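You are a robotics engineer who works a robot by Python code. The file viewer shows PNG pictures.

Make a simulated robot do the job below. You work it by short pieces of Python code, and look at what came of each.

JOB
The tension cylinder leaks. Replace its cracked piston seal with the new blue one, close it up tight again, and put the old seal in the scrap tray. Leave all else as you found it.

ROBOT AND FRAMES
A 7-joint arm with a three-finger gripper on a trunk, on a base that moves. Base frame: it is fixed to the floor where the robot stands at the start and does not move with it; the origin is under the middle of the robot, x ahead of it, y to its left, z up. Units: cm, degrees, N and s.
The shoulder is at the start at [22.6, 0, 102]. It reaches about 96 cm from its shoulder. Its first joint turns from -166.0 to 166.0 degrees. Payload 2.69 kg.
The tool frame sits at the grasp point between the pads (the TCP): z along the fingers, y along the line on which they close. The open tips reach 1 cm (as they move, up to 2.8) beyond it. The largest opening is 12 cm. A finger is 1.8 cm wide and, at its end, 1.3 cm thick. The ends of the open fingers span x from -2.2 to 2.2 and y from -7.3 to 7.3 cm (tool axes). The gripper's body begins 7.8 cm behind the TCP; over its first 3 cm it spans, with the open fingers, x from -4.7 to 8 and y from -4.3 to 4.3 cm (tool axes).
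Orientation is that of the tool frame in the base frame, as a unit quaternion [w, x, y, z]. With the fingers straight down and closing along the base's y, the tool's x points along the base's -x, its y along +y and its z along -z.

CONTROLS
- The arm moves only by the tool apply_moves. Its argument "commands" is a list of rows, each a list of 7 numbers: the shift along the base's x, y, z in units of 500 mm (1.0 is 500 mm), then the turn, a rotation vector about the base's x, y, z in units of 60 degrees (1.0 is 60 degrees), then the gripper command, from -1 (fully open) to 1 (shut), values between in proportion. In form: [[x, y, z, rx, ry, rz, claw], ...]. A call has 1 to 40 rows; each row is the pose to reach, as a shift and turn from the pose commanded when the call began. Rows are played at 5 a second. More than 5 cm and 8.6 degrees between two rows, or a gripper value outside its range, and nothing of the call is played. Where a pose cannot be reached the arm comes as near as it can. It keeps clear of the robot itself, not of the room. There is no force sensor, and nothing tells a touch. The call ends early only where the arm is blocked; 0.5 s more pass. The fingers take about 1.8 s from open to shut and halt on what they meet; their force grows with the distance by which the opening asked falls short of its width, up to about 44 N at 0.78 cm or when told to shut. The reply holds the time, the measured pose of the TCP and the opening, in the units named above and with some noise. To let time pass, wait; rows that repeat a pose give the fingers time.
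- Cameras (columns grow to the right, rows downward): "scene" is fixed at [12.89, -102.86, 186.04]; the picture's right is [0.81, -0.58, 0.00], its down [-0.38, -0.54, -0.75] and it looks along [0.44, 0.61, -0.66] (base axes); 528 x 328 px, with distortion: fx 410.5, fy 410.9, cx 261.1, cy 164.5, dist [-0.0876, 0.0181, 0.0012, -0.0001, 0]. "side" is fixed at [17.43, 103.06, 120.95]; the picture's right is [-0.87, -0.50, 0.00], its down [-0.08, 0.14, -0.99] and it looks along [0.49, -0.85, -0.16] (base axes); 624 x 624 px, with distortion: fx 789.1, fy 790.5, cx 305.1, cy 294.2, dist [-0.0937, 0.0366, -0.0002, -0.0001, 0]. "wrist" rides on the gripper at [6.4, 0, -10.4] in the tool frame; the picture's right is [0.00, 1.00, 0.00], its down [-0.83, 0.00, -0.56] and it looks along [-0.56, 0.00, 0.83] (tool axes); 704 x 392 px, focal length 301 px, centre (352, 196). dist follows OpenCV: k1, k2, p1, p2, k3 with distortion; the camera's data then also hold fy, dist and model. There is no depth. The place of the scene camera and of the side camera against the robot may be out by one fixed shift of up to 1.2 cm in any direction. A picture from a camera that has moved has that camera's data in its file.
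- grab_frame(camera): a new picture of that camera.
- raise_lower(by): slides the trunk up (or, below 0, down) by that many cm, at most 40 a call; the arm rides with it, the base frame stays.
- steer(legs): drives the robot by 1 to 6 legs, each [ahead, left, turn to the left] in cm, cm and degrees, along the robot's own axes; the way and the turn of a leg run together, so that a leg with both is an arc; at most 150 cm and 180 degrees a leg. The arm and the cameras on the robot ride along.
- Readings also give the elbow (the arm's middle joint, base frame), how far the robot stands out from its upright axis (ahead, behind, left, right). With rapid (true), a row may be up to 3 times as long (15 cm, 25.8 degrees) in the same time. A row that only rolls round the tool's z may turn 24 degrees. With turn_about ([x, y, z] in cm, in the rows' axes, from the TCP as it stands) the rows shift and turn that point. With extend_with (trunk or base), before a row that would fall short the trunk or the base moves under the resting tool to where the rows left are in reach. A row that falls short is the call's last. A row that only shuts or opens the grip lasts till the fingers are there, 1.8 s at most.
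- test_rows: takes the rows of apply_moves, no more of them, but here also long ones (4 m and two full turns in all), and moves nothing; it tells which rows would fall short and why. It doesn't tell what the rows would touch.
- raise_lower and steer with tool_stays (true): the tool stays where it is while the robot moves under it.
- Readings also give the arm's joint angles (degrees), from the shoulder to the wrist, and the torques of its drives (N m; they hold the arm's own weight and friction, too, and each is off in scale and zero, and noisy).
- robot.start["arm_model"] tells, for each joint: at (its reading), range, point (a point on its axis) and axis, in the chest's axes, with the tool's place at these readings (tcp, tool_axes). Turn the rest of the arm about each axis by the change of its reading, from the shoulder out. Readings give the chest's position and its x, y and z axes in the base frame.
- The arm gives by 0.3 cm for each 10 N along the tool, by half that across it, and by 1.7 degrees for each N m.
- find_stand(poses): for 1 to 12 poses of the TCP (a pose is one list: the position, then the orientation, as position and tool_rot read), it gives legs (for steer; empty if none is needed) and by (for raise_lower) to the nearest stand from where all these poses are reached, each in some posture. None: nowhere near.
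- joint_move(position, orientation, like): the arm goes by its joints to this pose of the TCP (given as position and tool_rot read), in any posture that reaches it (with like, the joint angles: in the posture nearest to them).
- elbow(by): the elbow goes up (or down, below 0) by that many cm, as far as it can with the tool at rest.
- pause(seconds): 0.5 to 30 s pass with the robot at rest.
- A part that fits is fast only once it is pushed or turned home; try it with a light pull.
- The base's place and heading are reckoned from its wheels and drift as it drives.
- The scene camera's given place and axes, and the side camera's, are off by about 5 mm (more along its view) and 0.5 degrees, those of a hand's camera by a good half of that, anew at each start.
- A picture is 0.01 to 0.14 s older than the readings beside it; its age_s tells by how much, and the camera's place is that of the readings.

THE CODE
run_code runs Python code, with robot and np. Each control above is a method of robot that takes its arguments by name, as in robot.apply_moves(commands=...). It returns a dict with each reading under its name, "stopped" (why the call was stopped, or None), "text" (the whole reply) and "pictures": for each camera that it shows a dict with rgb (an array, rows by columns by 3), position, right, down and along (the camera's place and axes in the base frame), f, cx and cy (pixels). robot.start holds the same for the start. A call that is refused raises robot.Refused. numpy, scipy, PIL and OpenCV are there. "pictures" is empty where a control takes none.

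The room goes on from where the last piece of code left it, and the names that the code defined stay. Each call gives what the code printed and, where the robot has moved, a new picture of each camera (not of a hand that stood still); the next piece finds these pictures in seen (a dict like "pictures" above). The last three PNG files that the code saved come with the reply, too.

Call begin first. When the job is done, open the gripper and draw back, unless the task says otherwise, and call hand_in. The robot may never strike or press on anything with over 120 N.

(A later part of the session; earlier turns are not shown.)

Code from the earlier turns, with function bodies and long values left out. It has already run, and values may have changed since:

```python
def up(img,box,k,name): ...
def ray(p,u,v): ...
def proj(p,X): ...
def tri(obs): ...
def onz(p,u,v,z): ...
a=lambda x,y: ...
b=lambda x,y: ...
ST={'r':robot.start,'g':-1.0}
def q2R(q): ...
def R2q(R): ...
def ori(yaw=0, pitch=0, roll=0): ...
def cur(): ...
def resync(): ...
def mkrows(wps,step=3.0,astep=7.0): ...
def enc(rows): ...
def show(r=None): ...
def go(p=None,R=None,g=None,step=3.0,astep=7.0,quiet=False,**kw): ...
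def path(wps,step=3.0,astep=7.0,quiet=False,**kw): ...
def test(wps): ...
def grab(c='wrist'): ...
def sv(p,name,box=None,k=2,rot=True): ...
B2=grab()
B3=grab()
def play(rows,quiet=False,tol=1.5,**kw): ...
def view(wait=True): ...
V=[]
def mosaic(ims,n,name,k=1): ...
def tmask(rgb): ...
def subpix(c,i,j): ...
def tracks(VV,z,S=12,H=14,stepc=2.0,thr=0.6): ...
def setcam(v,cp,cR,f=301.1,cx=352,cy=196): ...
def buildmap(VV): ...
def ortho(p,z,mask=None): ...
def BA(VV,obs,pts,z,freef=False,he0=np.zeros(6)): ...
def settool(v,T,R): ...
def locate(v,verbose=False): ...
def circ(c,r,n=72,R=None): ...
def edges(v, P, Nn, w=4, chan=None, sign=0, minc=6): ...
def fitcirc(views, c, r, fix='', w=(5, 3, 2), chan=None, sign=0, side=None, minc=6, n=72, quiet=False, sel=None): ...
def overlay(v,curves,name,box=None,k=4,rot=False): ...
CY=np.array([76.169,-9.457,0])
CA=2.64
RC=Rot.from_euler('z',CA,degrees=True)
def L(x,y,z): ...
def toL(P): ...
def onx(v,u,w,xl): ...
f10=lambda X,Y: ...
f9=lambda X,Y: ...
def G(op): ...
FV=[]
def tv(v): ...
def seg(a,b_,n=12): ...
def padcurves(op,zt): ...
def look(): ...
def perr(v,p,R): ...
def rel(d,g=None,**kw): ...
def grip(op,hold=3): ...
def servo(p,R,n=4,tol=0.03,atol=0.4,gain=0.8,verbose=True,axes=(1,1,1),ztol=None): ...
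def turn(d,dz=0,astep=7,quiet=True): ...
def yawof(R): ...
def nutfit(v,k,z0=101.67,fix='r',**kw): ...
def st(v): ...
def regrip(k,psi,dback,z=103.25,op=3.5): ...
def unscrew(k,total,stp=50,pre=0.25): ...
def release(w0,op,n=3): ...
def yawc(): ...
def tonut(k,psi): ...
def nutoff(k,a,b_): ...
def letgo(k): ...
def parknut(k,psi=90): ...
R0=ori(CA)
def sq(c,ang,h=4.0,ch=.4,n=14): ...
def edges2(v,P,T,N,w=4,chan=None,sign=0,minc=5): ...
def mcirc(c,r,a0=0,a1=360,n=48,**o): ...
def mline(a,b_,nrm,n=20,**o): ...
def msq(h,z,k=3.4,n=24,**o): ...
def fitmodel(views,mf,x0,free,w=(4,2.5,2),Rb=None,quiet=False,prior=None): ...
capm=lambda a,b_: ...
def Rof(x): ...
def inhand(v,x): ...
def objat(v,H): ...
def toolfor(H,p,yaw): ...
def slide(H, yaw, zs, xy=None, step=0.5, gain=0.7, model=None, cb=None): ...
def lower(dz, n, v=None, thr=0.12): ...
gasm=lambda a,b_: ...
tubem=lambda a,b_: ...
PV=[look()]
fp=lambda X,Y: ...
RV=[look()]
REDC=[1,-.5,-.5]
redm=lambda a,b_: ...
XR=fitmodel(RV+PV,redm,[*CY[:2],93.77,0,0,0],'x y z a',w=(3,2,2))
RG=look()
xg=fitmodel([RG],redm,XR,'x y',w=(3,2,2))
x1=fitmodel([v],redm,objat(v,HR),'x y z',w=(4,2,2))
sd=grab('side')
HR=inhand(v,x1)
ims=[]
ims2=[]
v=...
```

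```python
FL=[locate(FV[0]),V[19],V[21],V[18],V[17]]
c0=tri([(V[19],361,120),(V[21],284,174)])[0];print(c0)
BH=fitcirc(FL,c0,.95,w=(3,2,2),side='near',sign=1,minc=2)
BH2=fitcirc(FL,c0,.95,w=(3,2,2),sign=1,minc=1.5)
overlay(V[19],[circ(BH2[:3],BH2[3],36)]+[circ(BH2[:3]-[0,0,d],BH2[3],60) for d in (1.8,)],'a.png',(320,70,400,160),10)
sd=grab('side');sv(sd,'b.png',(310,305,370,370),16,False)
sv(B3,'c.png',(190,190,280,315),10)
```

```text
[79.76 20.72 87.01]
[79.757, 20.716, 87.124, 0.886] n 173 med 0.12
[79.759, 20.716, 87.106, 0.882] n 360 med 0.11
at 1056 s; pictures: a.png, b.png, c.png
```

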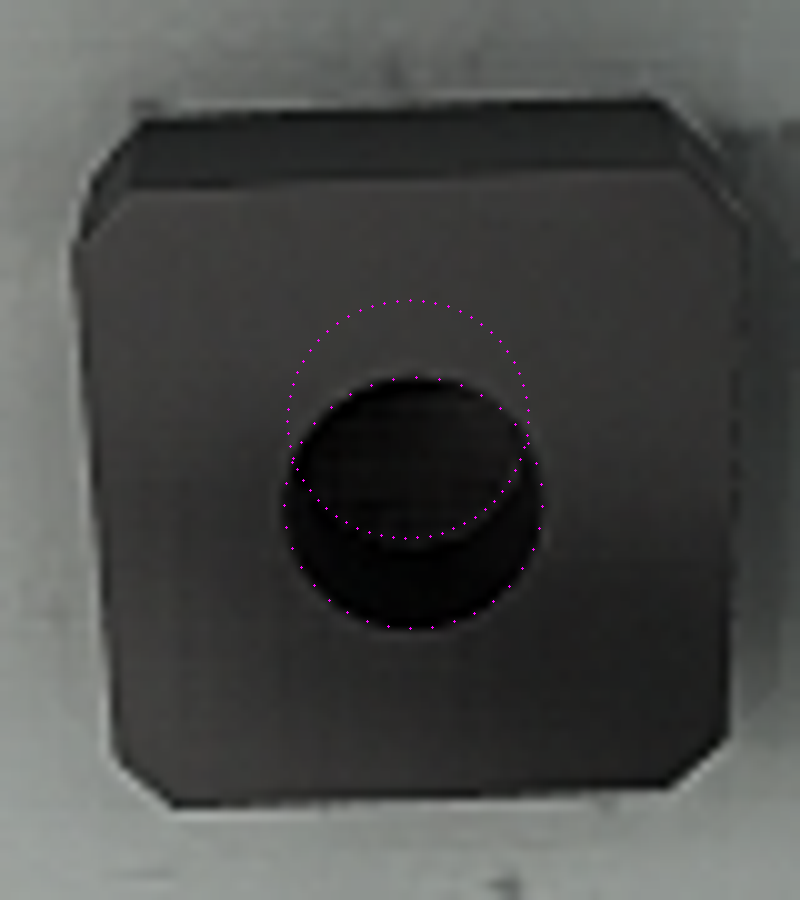

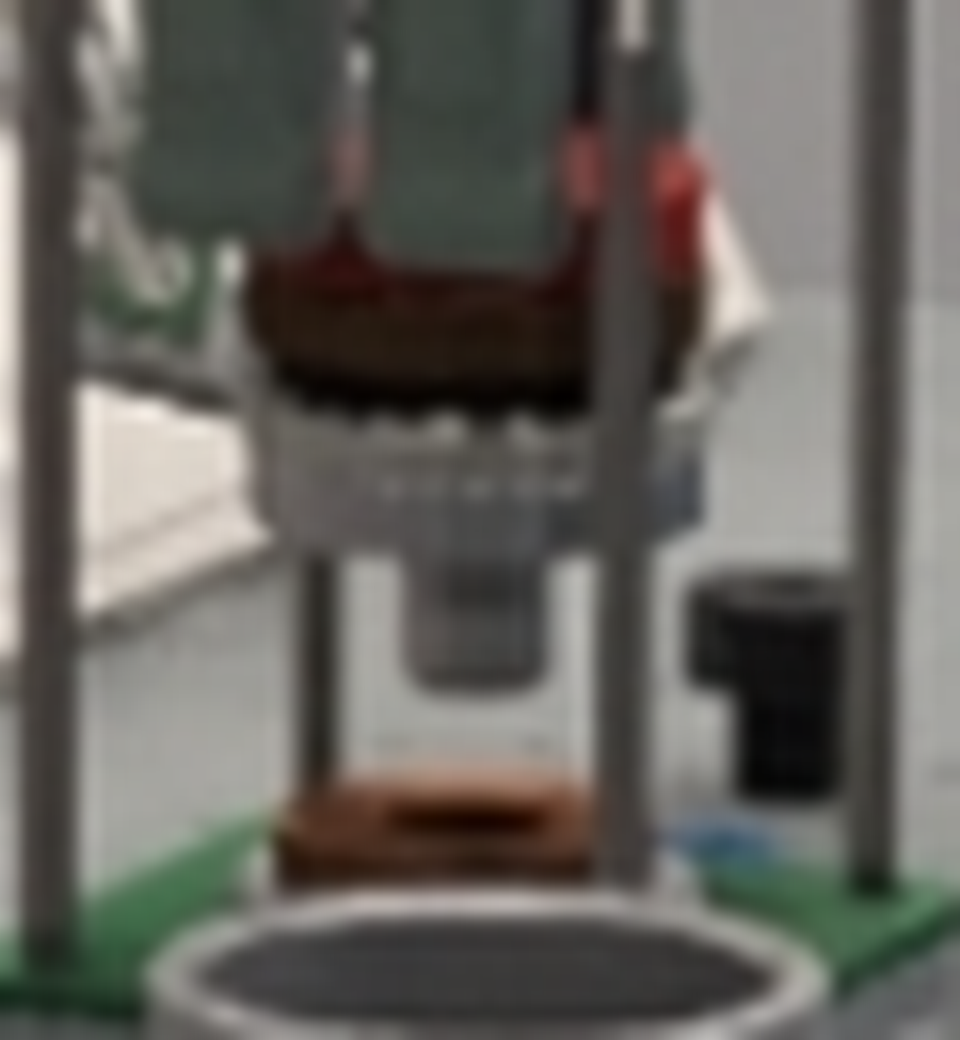

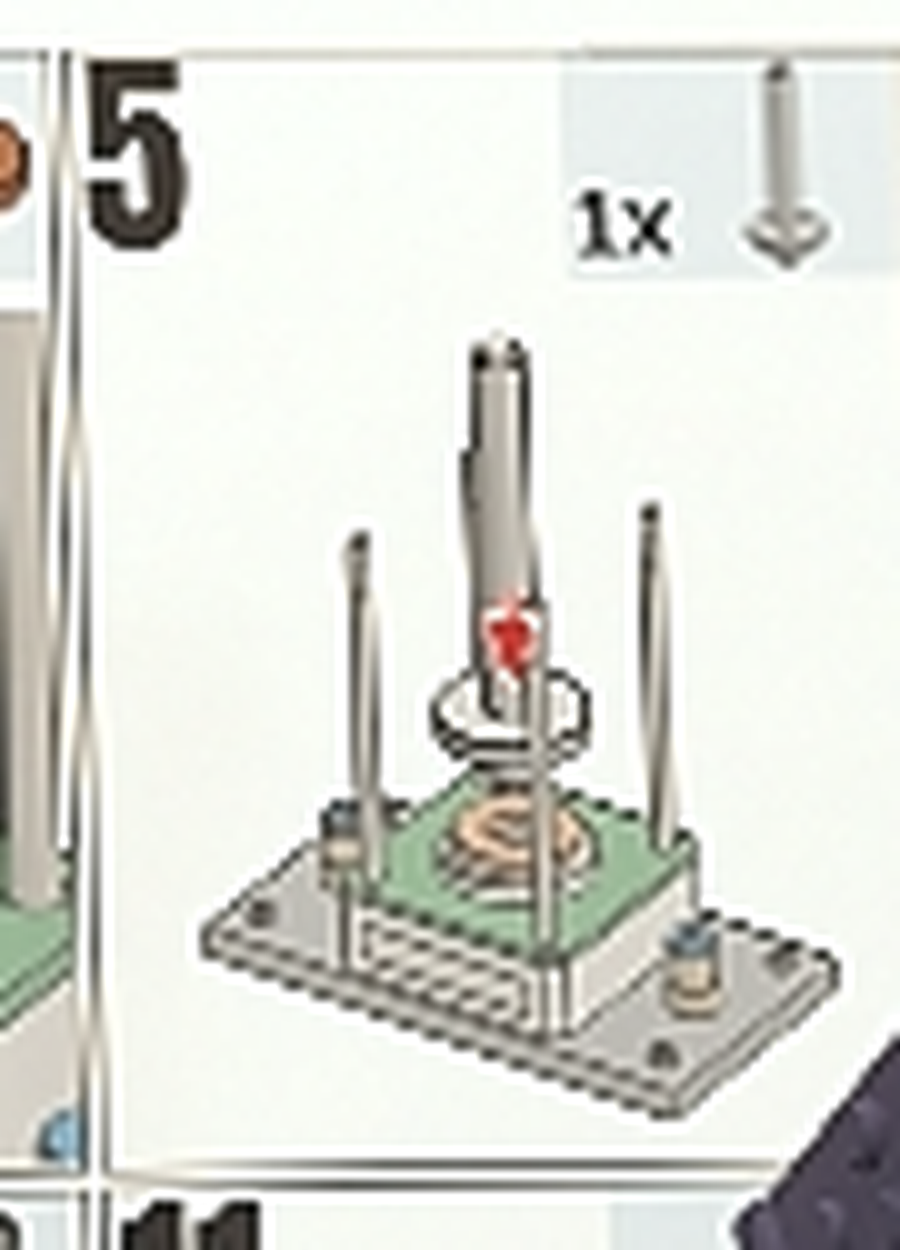

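```python
def rodl(z0,z1,n=20,**o): return [mline((-.105,s_*.793,z0),(-.105,s_*.793,z1),(0,s_,0),n,**o) for s_ in (-1,1)]
pism=lambda a,b_:[mcirc((0,0,0),2.356,n=72,side='far',chan=REDC,sign=-1),mcirc((0,0,0),2.356,120,240,n=30,chan=REDC,sign=0,minc=2),mcirc((0,0,0),.9,120,240,n=20,sign=1,minc=2)]+rodl(3,9.5,minc=3)
v=look();o=objat(v,HR);o[5]=CA
x1=fitmodel([v],pism,o,'x y z rx ry',w=(3,2,2));print(inhand(v,x1)[0])
overlay(v,fitmodel.curves,'a.png',(260,50,440,380),4)
v=slide(HR,0,[99,103,107.3],step=1.0)
```

```text
fit [76.095, -9.49, 96.9, -0.161, 0.125, 2.64, 0.0, 0.0] n 122 med 0.15
[0.05 0.03 2.34]
z 99.00 obj [-0.012, -0.003, 0.179] [-0.01, 0.04, 0.0] lag [-0.03, -0.04, 0.24] T [ 0.19 14.77 -8.41 -3.37  0.01  0.11  0.03] 4.66
z 103.00 obj [-0.022, 0.037, -0.159] [-0.01, 0.04, 0.01] lag [-0.05, -0.0, 0.08] T [ 0.06 15.08 -8.26 -4.06 -0.08  0.05  0.09] 4.66
z 107.30 obj [0.02, -0.102, -0.019] [-0.02, 0.04, -0.0] lag [-0.02, -0.12, 0.06] T [ 0.1  15.14 -7.8  -4.12  0.    0.11  0.03] 4.66
at 1062 s; pictures: scene, wrist, side, a.png
```

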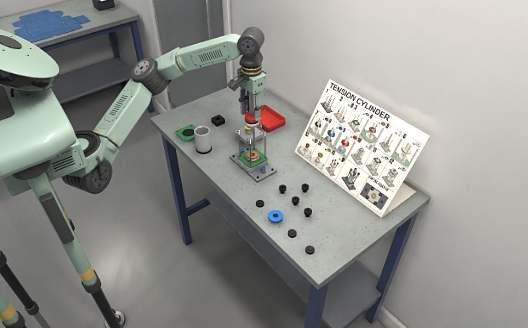

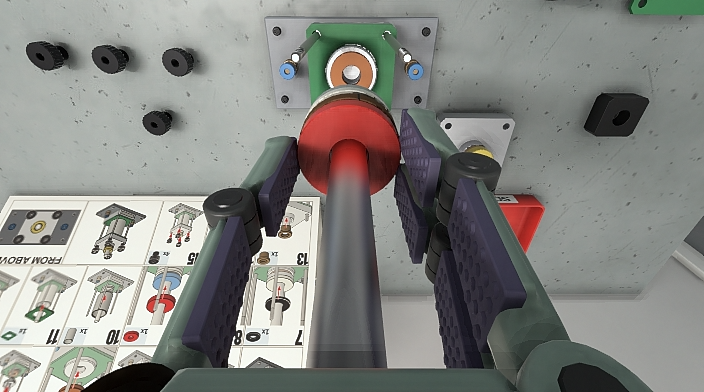

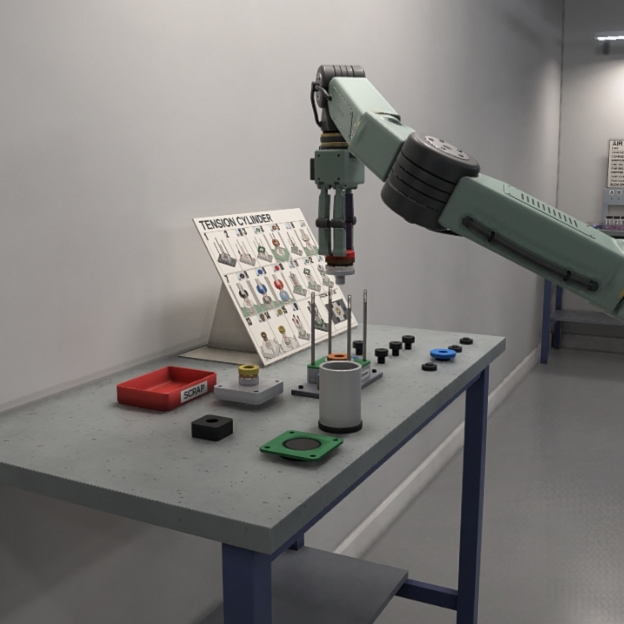

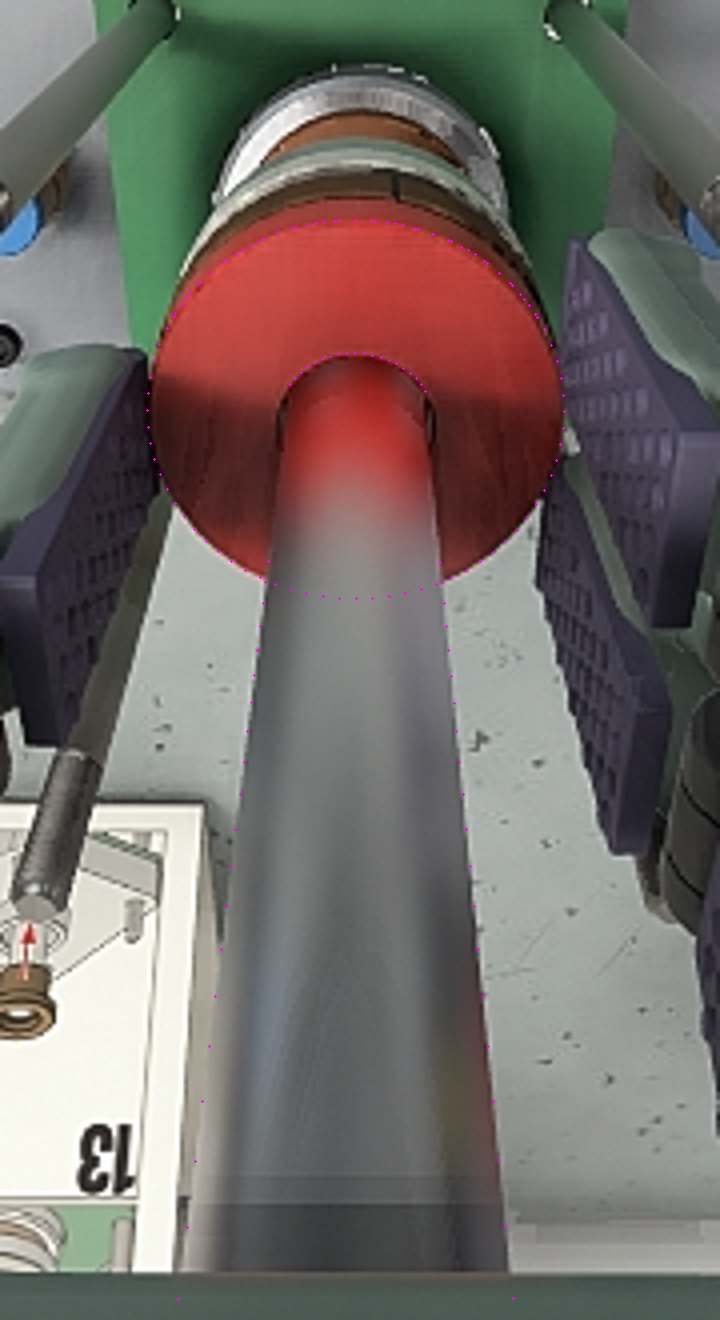

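```python
EMPTY=v
o=objat(v,HR);o[5]=CA
x1=fitmodel([v],pism,o,'x y z rx ry',w=(3,2,2));HP=inhand(v,x1);print(HP[0])
HPS=(HP[0]+HP[1].apply([0,0,-5.4]),HP[1])
BXY=BH2[:2]
rel((0,0,.8),quiet=True)
p,R=toolfor(HPS,(*BXY,87.7),CA)
path([((77,6,ST['p'][2]),R,ST['g']),((*BXY,103),R,ST['g']),(p,R,ST['g'])],step=1.5)
v=servo(p,R,tol=.04,atol=.3,ztol=.1)
x1=fitmodel([v],pism,objat(v,HP),'x y z rx ry',w=(3,2,2));print(inhand(v,x1)[0],objat(v,HPS)[:3]-[*BXY,0])
sd=grab('side');sv(sd,'b.png',(172,360,252,450),10,False)
```

```text
fit [76.137, -9.557, 107.352, -0.173, 0.009, 2.64, 0.0, 0.0] n 122 med 0.23
[0.04 0.03 2.36]
t 1068.9 p [79.75 20.65 95.4 ] err [-0.05 -0.03 -0.06] ypr [ 2.41  0.12 -0.11] open 4.66 J [-55.8, 99.8, 78.8, 70.7, 84.1, 103.8, 160.8] T [0.66, 17.89, -8.77, -1.06, 0.0, 0.15, 0.07] elb [45.22, 27.33, 110.13] stop None
  servo 1 [-0.03, -0.026, -0.031] [0.18, -0.02, -0.01] 135
fit [79.8, 20.731, 93.107, -0.205, -0.002, 2.651, 0.0, 0.0] n 122 med 0.19
[0.03 0.02 2.39] [ 0.03  0.   87.73]
at 1071 s; pictures: scene, wrist, side, b.png
```

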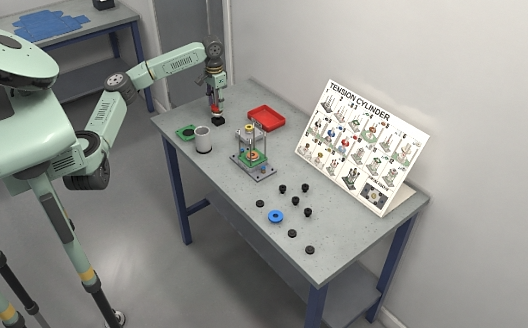

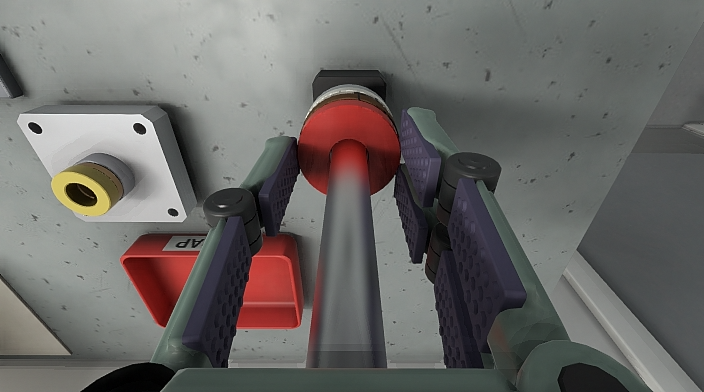

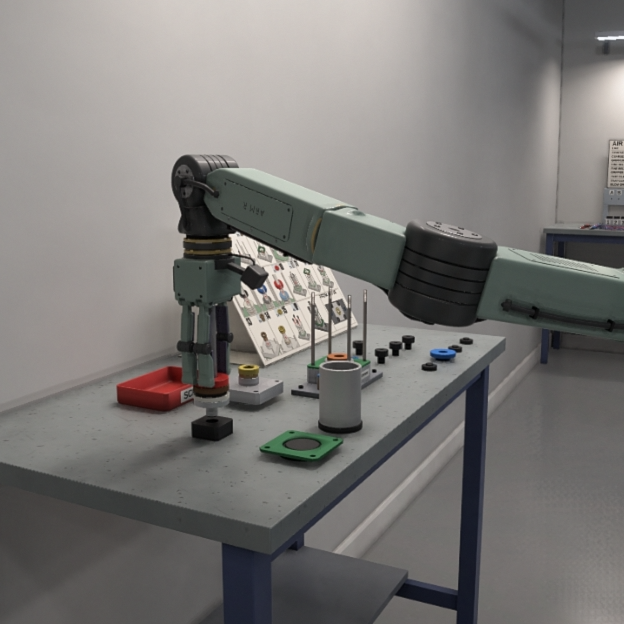

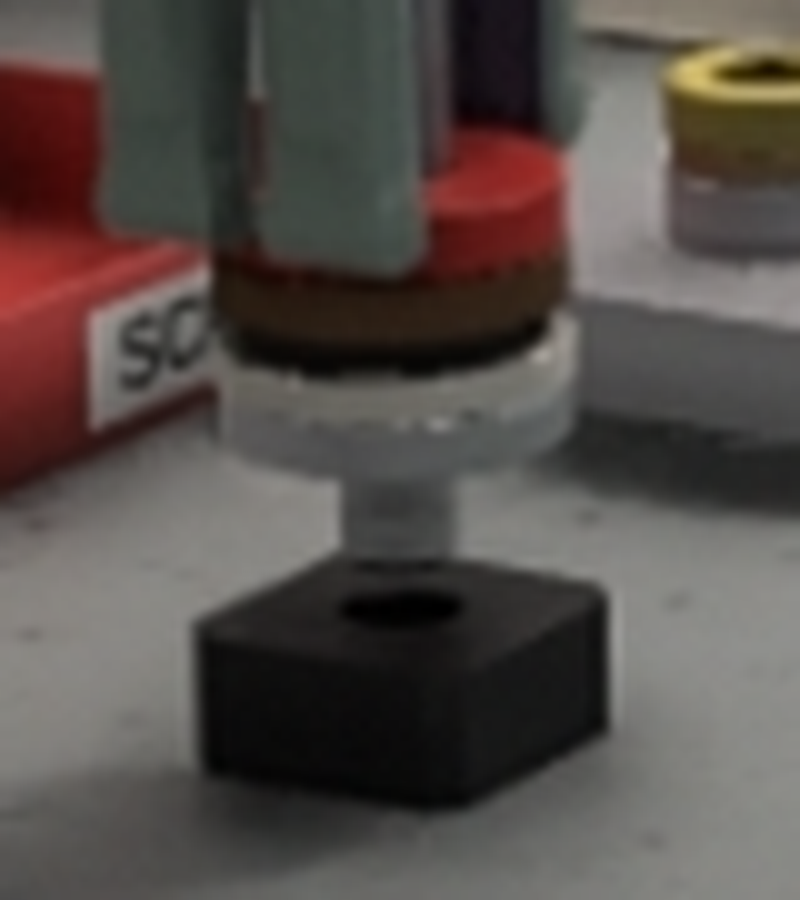

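```python
v=slide(HPS,CA,[87.2,86.8,86.3,85.8],xy=BXY,step=.3)
v=lower(.12,6,thr=.15);print(objat(v,HP),objat(v,HPS))
sd=grab('side');sv(sd,'b.png',(172,360,252,450),10,False)
```

```text
z 87.20 obj [0.019, -0.052, 0.001] [-0.18, 0.02, 0.01] lag [-0.06, -0.13, 0.05] T [ 0.28 17.64 -8.08 -1.34  0.05  0.17  0.08] 4.66
z 86.80 obj [-0.01, 0.03, 0.045] [-0.18, 0.01, 0.01] lag [-0.08, -0.08, 0.09] T [ 0.56 17.32 -8.46 -1.9   0.    0.07  0.11] 4.66
z 86.30 obj [0.047, 0.027, 0.091] [-0.18, 0.02, 0.0] lag [-0.03, -0.06, 0.18] T [-0.08 17.96 -7.98 -0.72 -0.04  0.16  0.07] 4.66
z 85.80 obj [-0.023, 0.031, -0.015] [-0.19, 0.01, 0.01] lag [-0.06, -0.04, 0.17] T [ 0.43 18.16 -8.2  -1.15  0.    0.08  0.15] 4.66
  z 93.415 lag -0.024 [ 0.14 17.71 -8.05 -0.86  0.04  0.09  0.14] 120
  z 93.277 lag -0.041 [ 0.44 17.84 -8.8  -1.38 -0.04  0.13  0.09] 118
  z 93.231 lag 0.033 [ 0.   16.68 -8.08 -1.34 -0.04  0.19  0.03] 120
  z 93.229 lag 0.150 [-0.07 15.18 -6.27 -1.1   0.05  0.14  0.04] 120
[79.74 20.68 90.86 -0.14 -0.06  2.65  0.    0.  ] [79.74 20.67 85.46 -0.14 -0.06  2.65  0.    0.  ]
at 1080 s; pictures: scene, wrist, side, b.png
```

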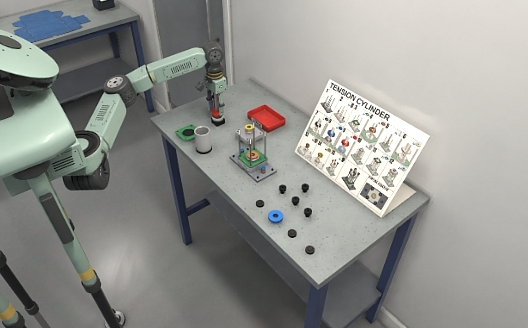

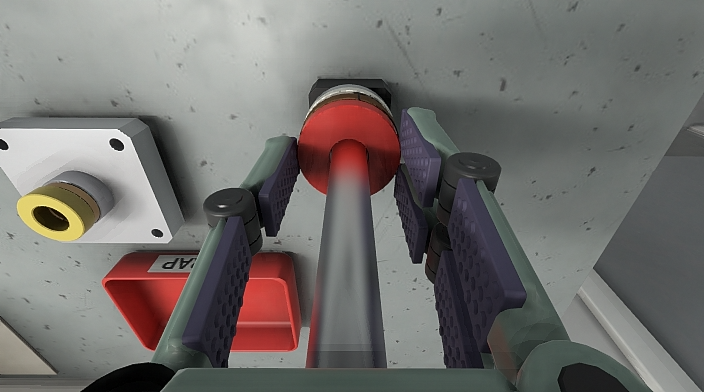

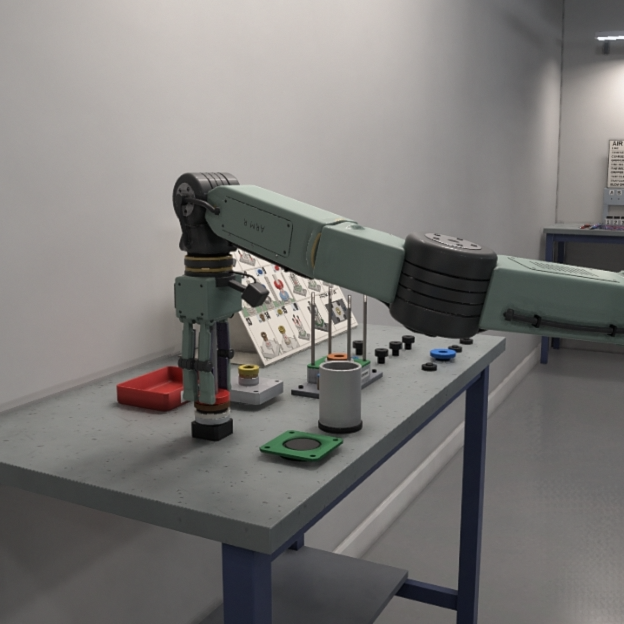

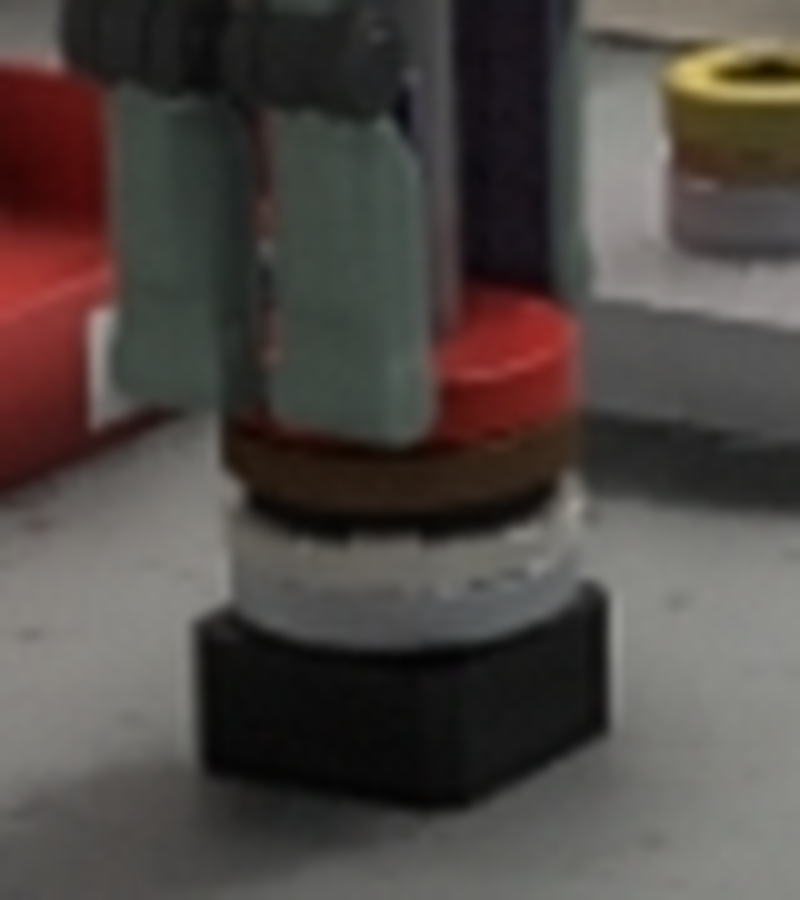

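```python
def sidecrop(k=6): return overlay(grab('side'),[],None,(182,370,242,445),k)
def wcrop(v): return overlay(v,[],None,(290,70,410,220),3)
rel((0,0,.2),quiet=True);v=look();st(v);a1=[sidecrop()];a2=[wcrop(v)]
rel((0,0,.7),step=.25,quiet=True);v=look();st(v);a1.append(sidecrop());a2.append(wcrop(v))
rel((0,0,-.7),step=.25,quiet=True);v=look();st(v)
turn(45,astep=5);v=look();st(v);a1.append(sidecrop());a2.append(wcrop(v))
rel((0,0,.7),step=.25,quiet=True);v=look();st(v);a1.append(sidecrop());a2.append(wcrop(v))
mosaic(a1+a2,4,'a.png')
```

```text
tp [79.79 20.66 93.23] cmd [79.84 20.78 93.1 ] ypr [ 2.54  0.12 -0.03] cyaw 2.5 T [-0.02 17.57 -8.12 -0.93  0.07  0.12  0.1 ] op 4.66
tp [79.8  20.7  93.83] cmd [79.84 20.78 93.8 ] ypr [ 2.53  0.12 -0.03] cyaw 2.5 T [-0.15 17.21 -8.26 -1.22 -0.05  0.07  0.09] op 4.66
tp [79.78 20.78 93.23] cmd [79.84 20.78 93.1 ] ypr [ 2.54  0.1  -0.05] cyaw 2.5 T [-0.3  16.99 -7.61 -1.21  0.06  0.1   0.06] op 4.66
tp [79.77 20.71 93.23] cmd [79.84 20.78 93.1 ] ypr [47.44  0.21  0.16] cyaw 47.5 T [-0.16 17.28 -7.99 -1.53 -0.03  0.09  0.08] op 4.66
tp [79.81 20.73 93.89] cmd [79.84 20.78 93.8 ] ypr [47.42  0.18  0.15] cyaw 47.5 T [ 0.6  17.36 -8.46 -1.52 -0.02  0.15  0.11] op 4.66
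at 1088 s; pictures: scene, wrist, side, a.png
```

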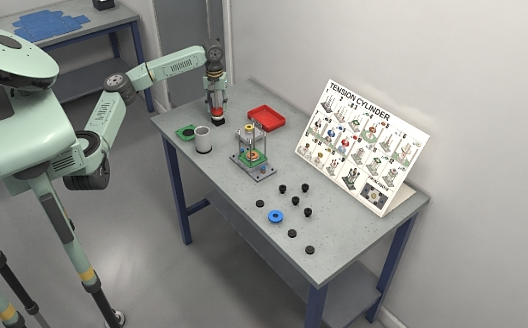

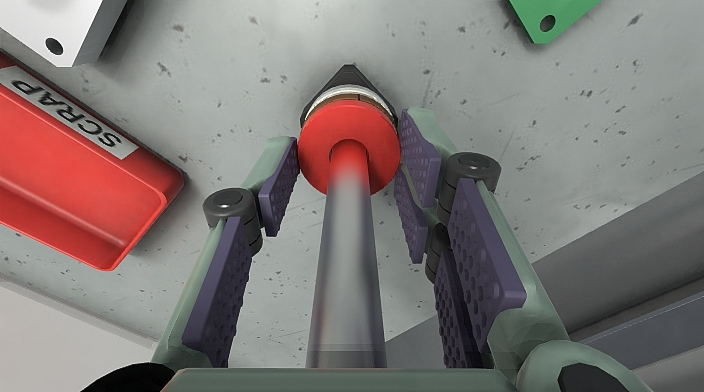

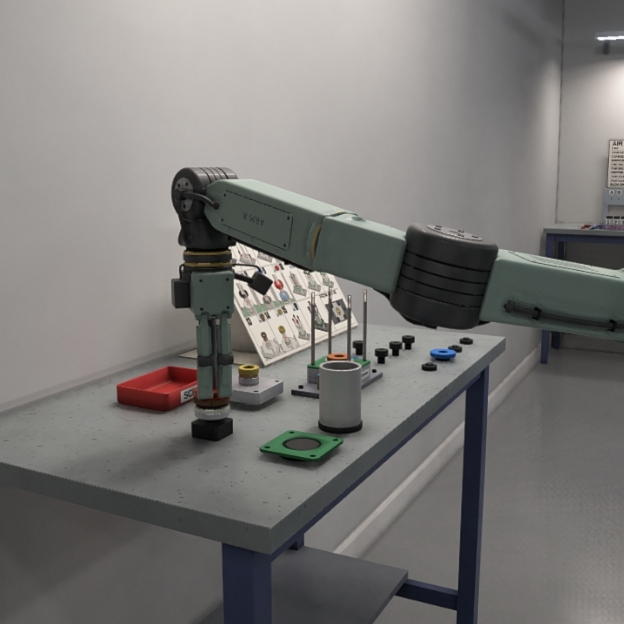

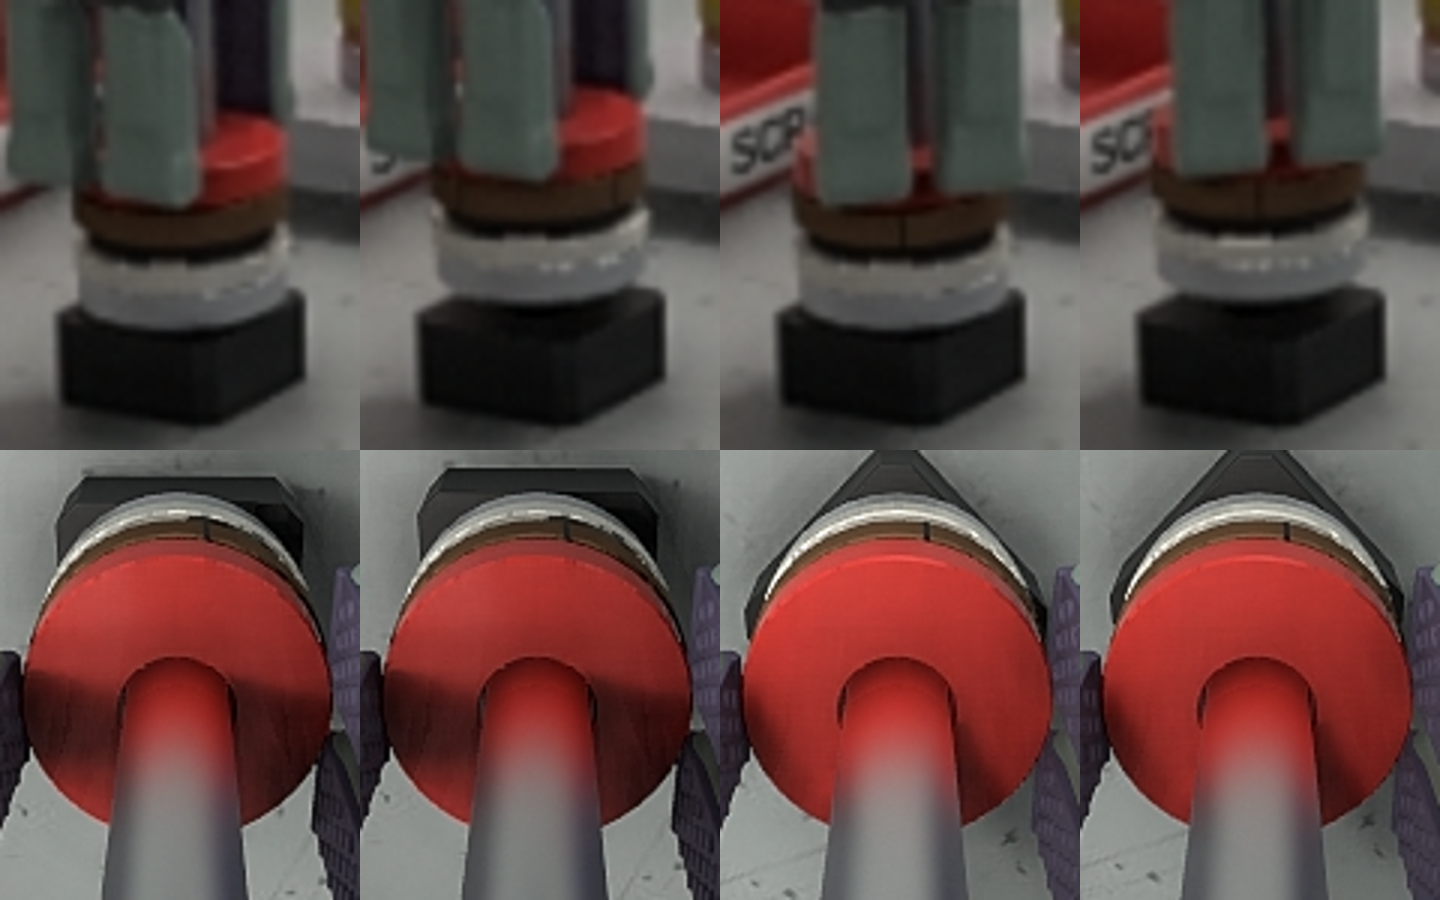

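```python
turn(-45,astep=5);rel((0,0,-.72),step=.25,quiet=True);v=look();st(v)
BU=fitcirc([EMPTY],(*CY[:2],90.2),.85,fix='z',w=(3,2,2),side='near')
overlay(EMPTY,[],'a.png',(310,30,395,105),12)
overlay(B2,[],'b.png',(255,130,410,262),8,True)
overlay(B3,[],'c.png',(265,195,365,312),10,True)
```

```text
tp [79.83 20.64 93.23] cmd [79.84 20.78 93.08] ypr [2.6  0.29 0.07] cyaw 2.5 T [ 0.13 17.03 -7.64 -0.73 -0.05 -0.01  0.1 ] op 4.66
[76.13, -9.437, 90.2, 0.841] n 32 med 0.13
at 1092 s; pictures: scene, wrist, side, a.png, b.png, c.png
```

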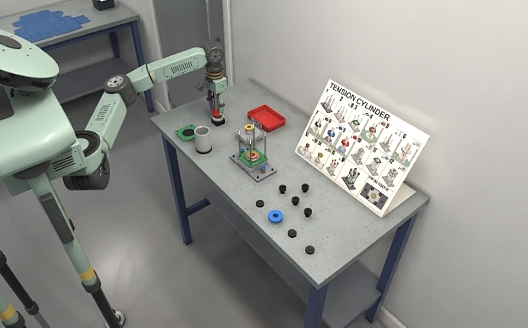

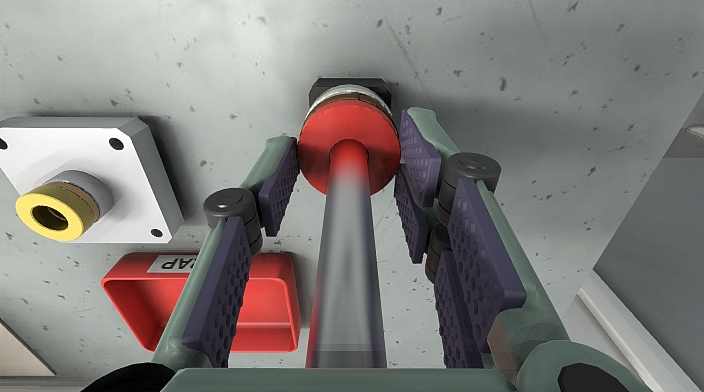

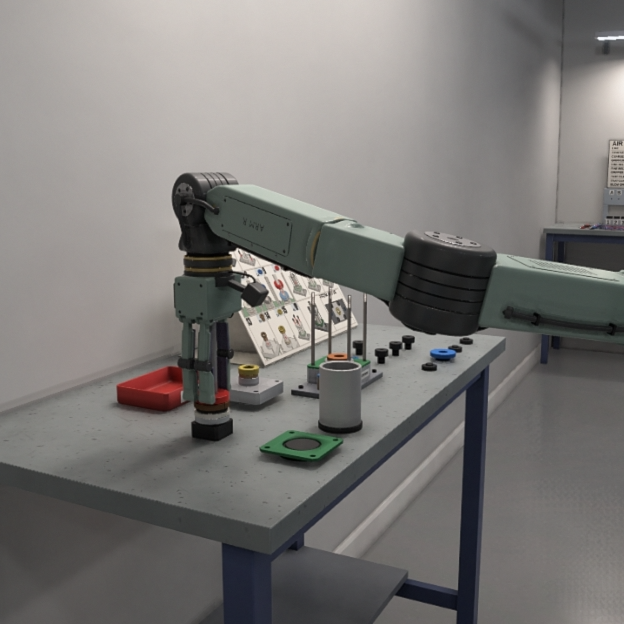

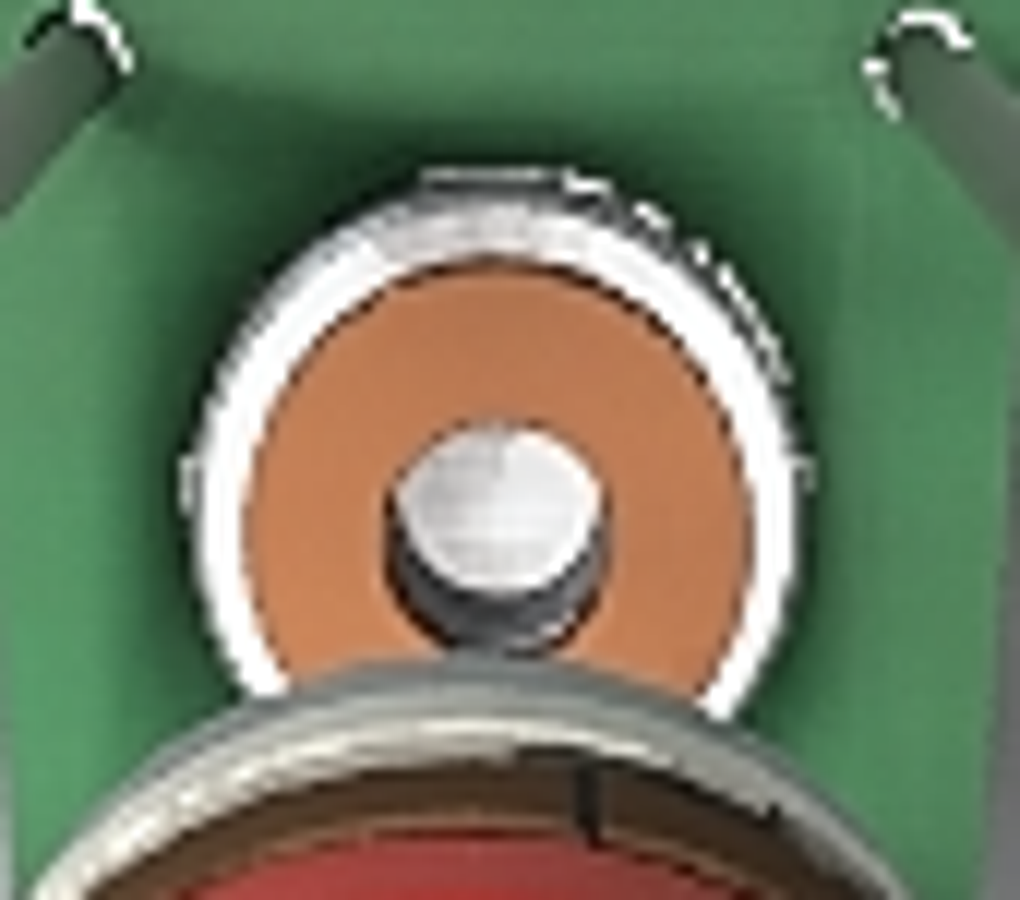

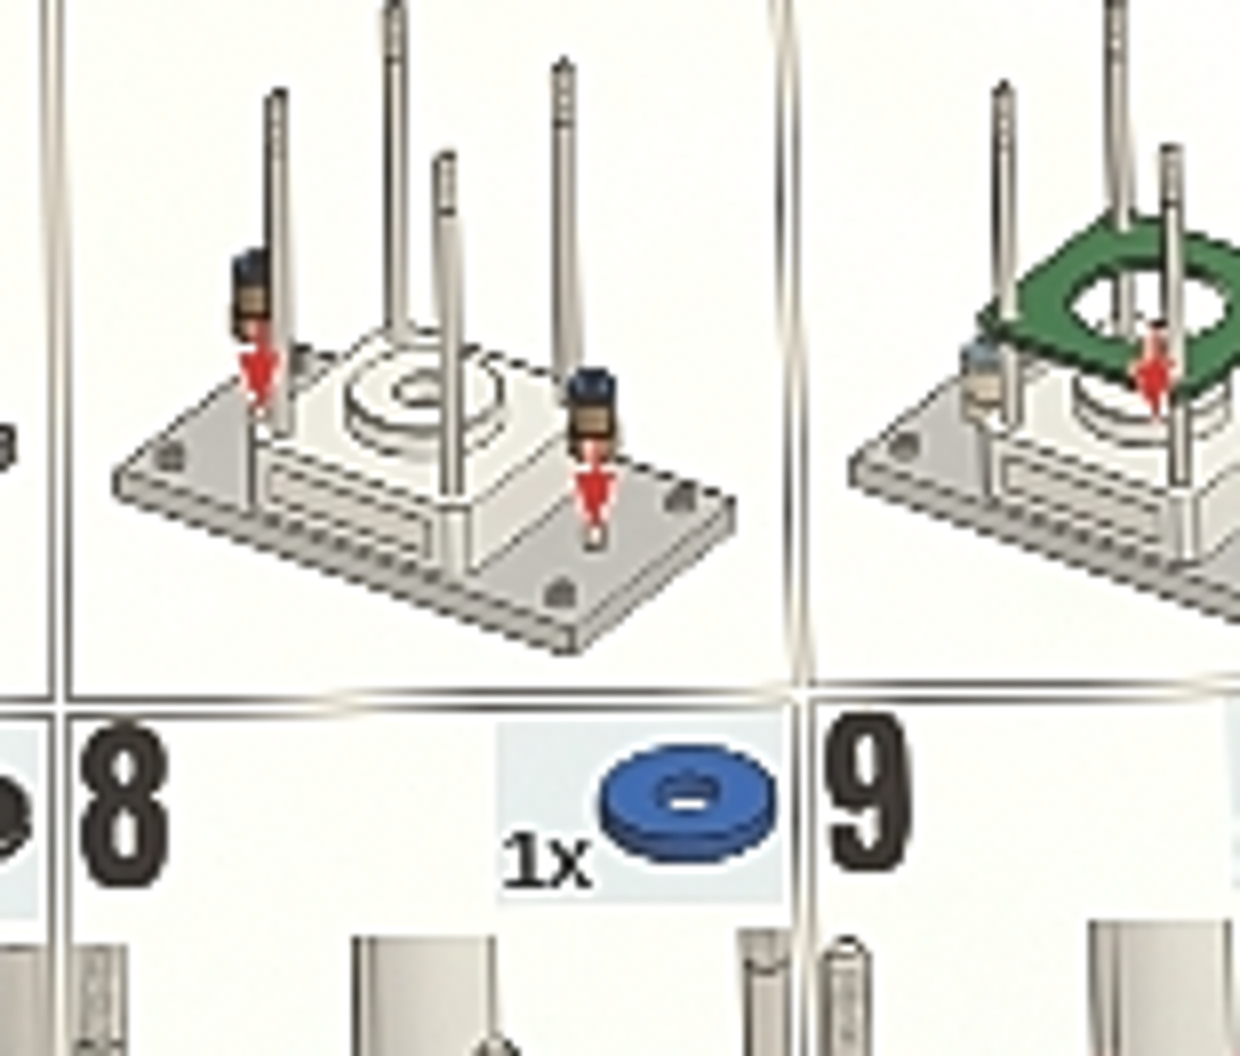

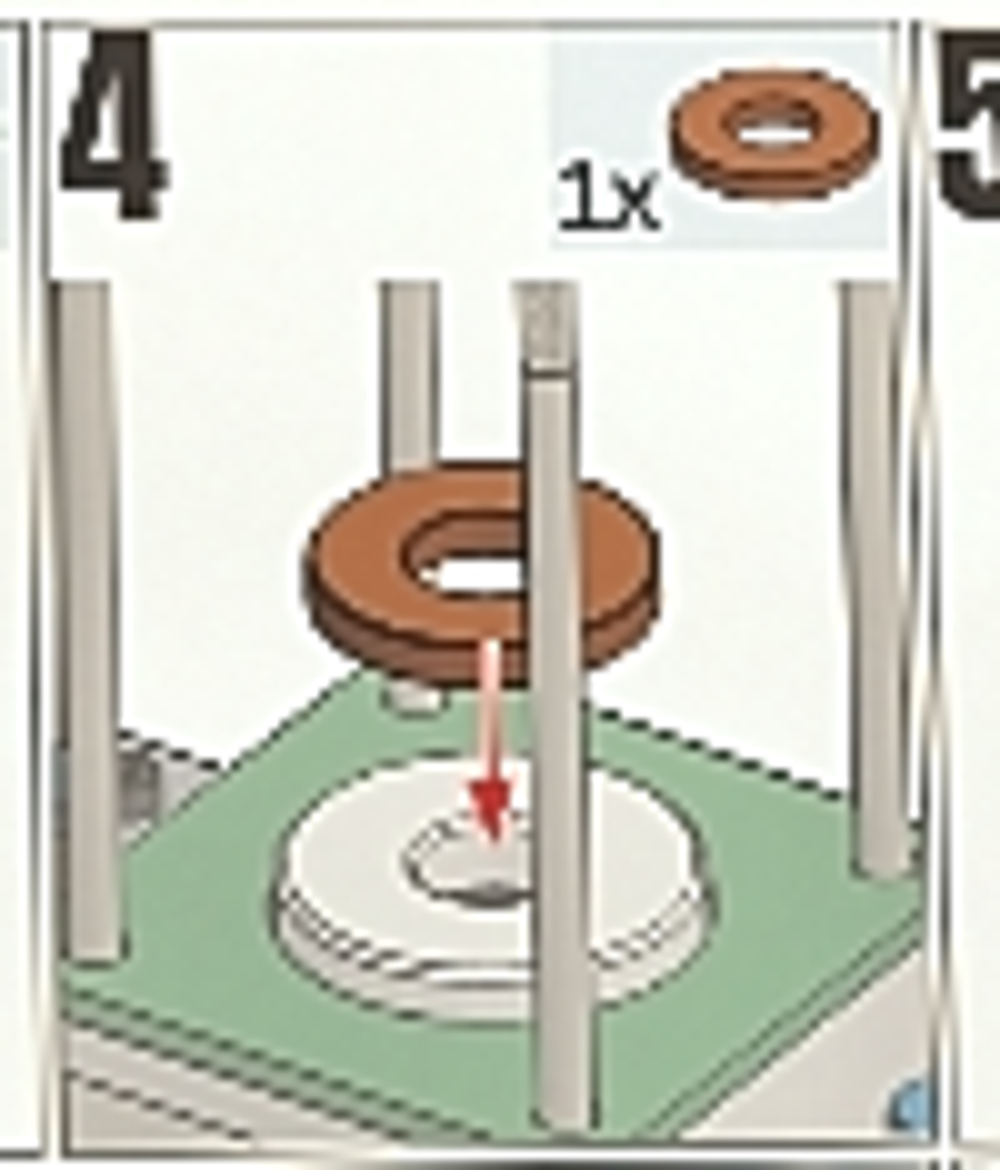

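```python
def pstate(v,lab=''):
    x1=fitmodel([v],pism,objat(v,HP),'x y z rx ry',w=(5,3,2),quiet=True);h=inhand(v,x1)
    print(lab,'tp',v['tp'].round(2),'lag',(v['tp']-v['cp']).round(2),'ypr',yawof(v['tR']),'| piston',x1[:5].round(2),'inh',h[0].round(2),'T',v['T'],v['open']);return x1
print(grip(3.7,4));v=look();pstate(v,'start');P0=ST['p'].copy();ey=RC.apply([0,1,0]);ex=RC.apply([1,0,0])
a1=[];a2=[]
for d in (.2,.4,.6):
    go(P0+ey*d,quiet=True,step=.2);v=look();pstate(v,'side %.1f'%d)
a1.append(sidecrop());a2.append(wcrop(v))
for z in (.25,.5,.75):
    go(P0+ey*.6+[0,0,z],quiet=True,step=.25);v=look();pstate(v,'up %.2f'%z);a1.append(sidecrop());a2.append(wcrop(v))
mosaic(a1+a2,4,'a.png')
```

```text
4.59
start tp [79.84 20.65 93.23] lag [ 0.   -0.13  0.15] ypr [2.6  0.33 0.07] | piston [79.79 20.67 90.87 -0.1   0.25] inh [0.04 0.02 2.36] T [ 0.2  16.99 -7.6  -1.17  0.01  0.08  0.06] 4.59
side 0.2 tp [79.84 20.78 93.23] lag [ 0.   -0.2   0.15] ypr [2.6  0.3  0.02] | piston [79.79 20.8  90.87 -0.16  0.23] inh [0.04 0.02 2.36] T [-0.03 17.8  -7.78 -1.25  0.11  0.17  0.09] 4.59
side 0.4 tp [79.83 20.84 93.24] lag [ 0.01 -0.34  0.16] ypr [ 2.51  0.28 -0.5 ] | piston [79.79 20.84 90.86 -0.7   0.02] inh [0.03 0.02 2.38] T [-2.21 17.77 -7.44 -2.61  0.96  0.56  0.01] 4.59
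side 0.6 tp [79.83 20.89 93.24] lag [ 0.01 -0.49  0.16] ypr [ 2.43  0.27 -0.91] | piston [79.79 20.87 90.86 -1.13 -0.04] inh [0.03 0.02 2.38] T [-3.03 17.95 -7.19 -3.82  1.72  0.85  0.13] 4.59
up 0.25 tp [79.79 20.88 93.3 ] lag [-0.03 -0.5  -0.03] ypr [ 2.44  0.22 -0.9 ] | piston [79.75 20.87 90.93 -1.12 -0.1 ] inh [0.03 0.02 2.38] T [-2.97 18.63 -7.59 -3.91  1.54  1.01  0.1 ] 4.59
up 0.50 tp [79.8  20.93 93.57] lag [-0.02 -0.46 -0.02] ypr [ 2.45  0.31 -1.03] | piston [79.75 20.9  91.19 -1.57  0.18] inh [0.03 0.02 2.37] T [-3.06 19.44 -8.34 -4.13  1.82  0.86  0.13] 4.59
up 0.75 tp [79.81 20.98 93.85] lag [-0.   -0.4   0.02] ypr [ 2.46  0.3  -1.06] | piston [79.78 20.96 91.45 -2.2   0.21] inh [0.02 0.02 2.4 ] T [-3.21 19.11 -7.87 -3.89  1.81  0.82  0.13] 4.59
at 1099 s; pictures: scene, wrist, side, a.png
```

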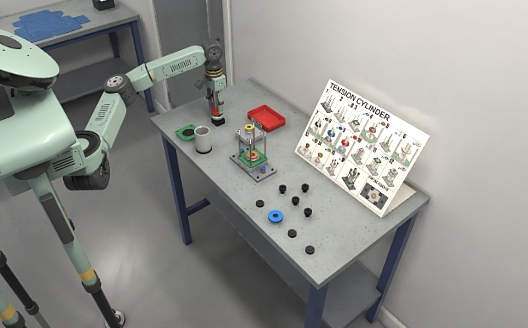

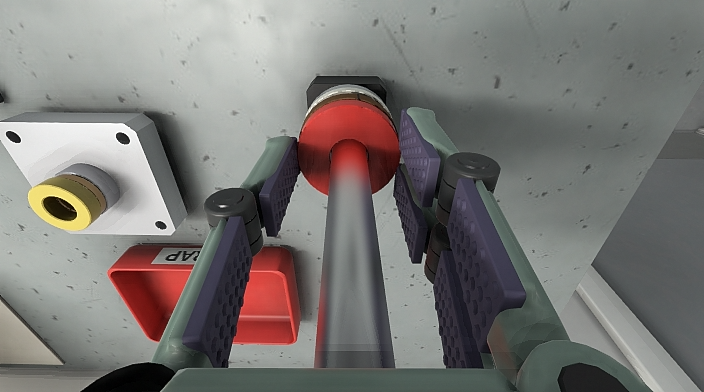

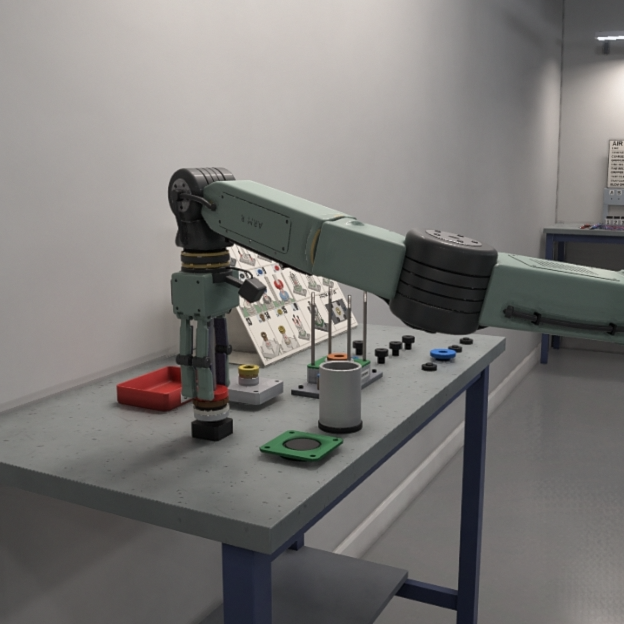

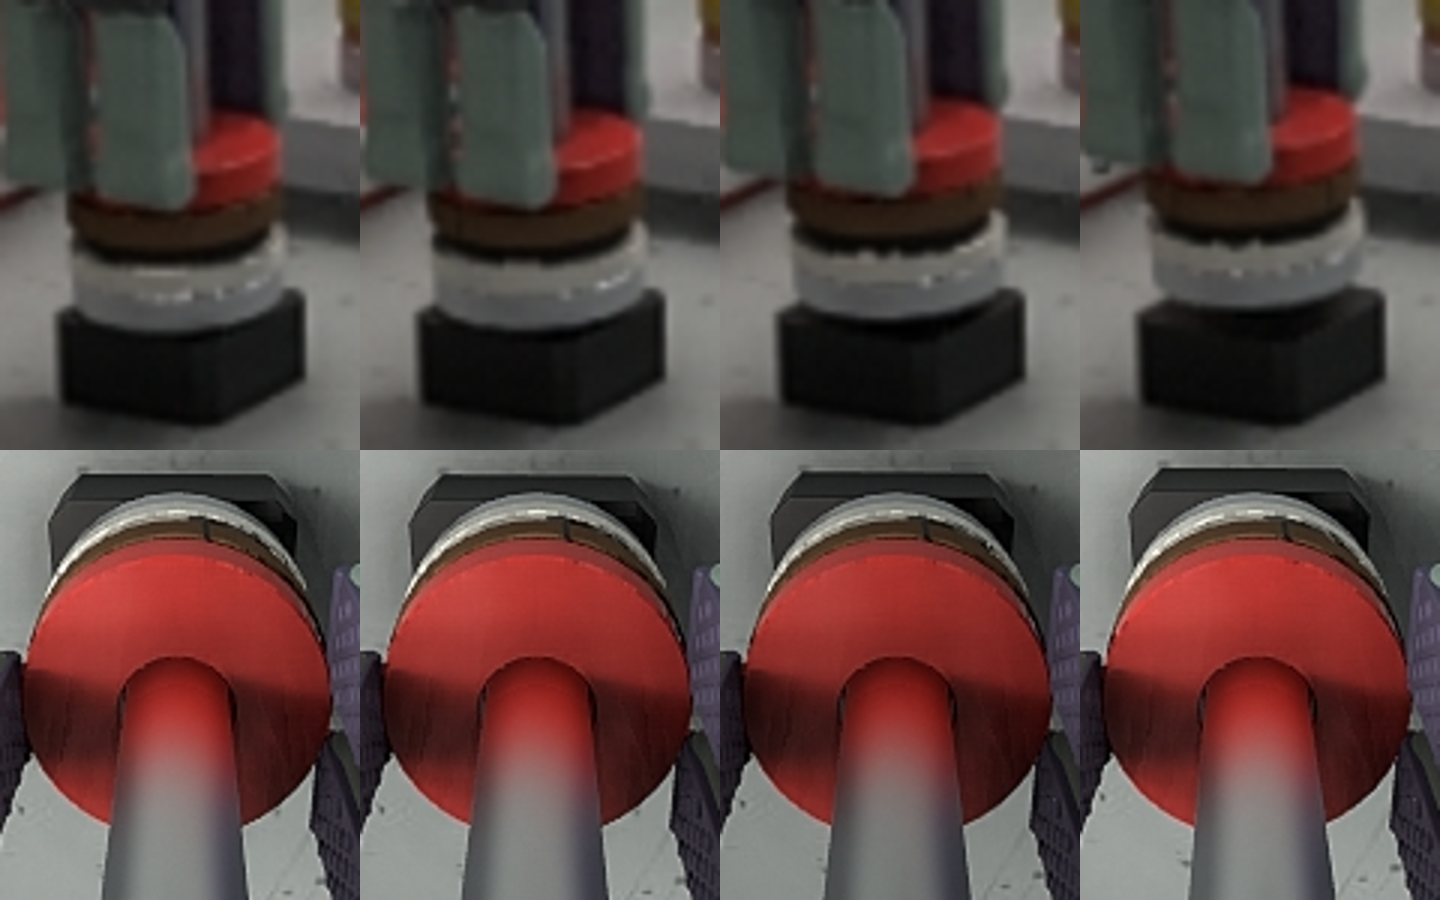

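```python
go(P0+[0,0,.75],quiet=True,step=.2);v=look();pstate(v,'centre up')
go(P0,quiet=True,step=.25);v=look();pstate(v,'down')
overlay(v,fitmodel.curves,'a.png',(270,60,430,380),4)
```

```text
centre up tp [79.77 20.76 93.94] lag [-0.08 -0.02  0.11] ypr [2.6  0.31 0.08] | piston [79.74 20.79 91.53 -0.97  0.16] inh [0.02 0.03 2.41] T [ 0.31 17.32 -8.74 -1.6   0.02  0.17  0.08] 4.59
down tp [79.77 20.71 93.27] lag [-0.08 -0.07  0.19] ypr [2.6  0.26 0.12] | piston [79.73 20.74 90.88 -0.91  0.11] inh [0.02 0.03 2.4 ] T [ 0.5  17.17 -7.38 -1.21 -0.06  0.25  0.08] 4.59
at 1102 s; pictures: scene, wrist, side, a.png
```

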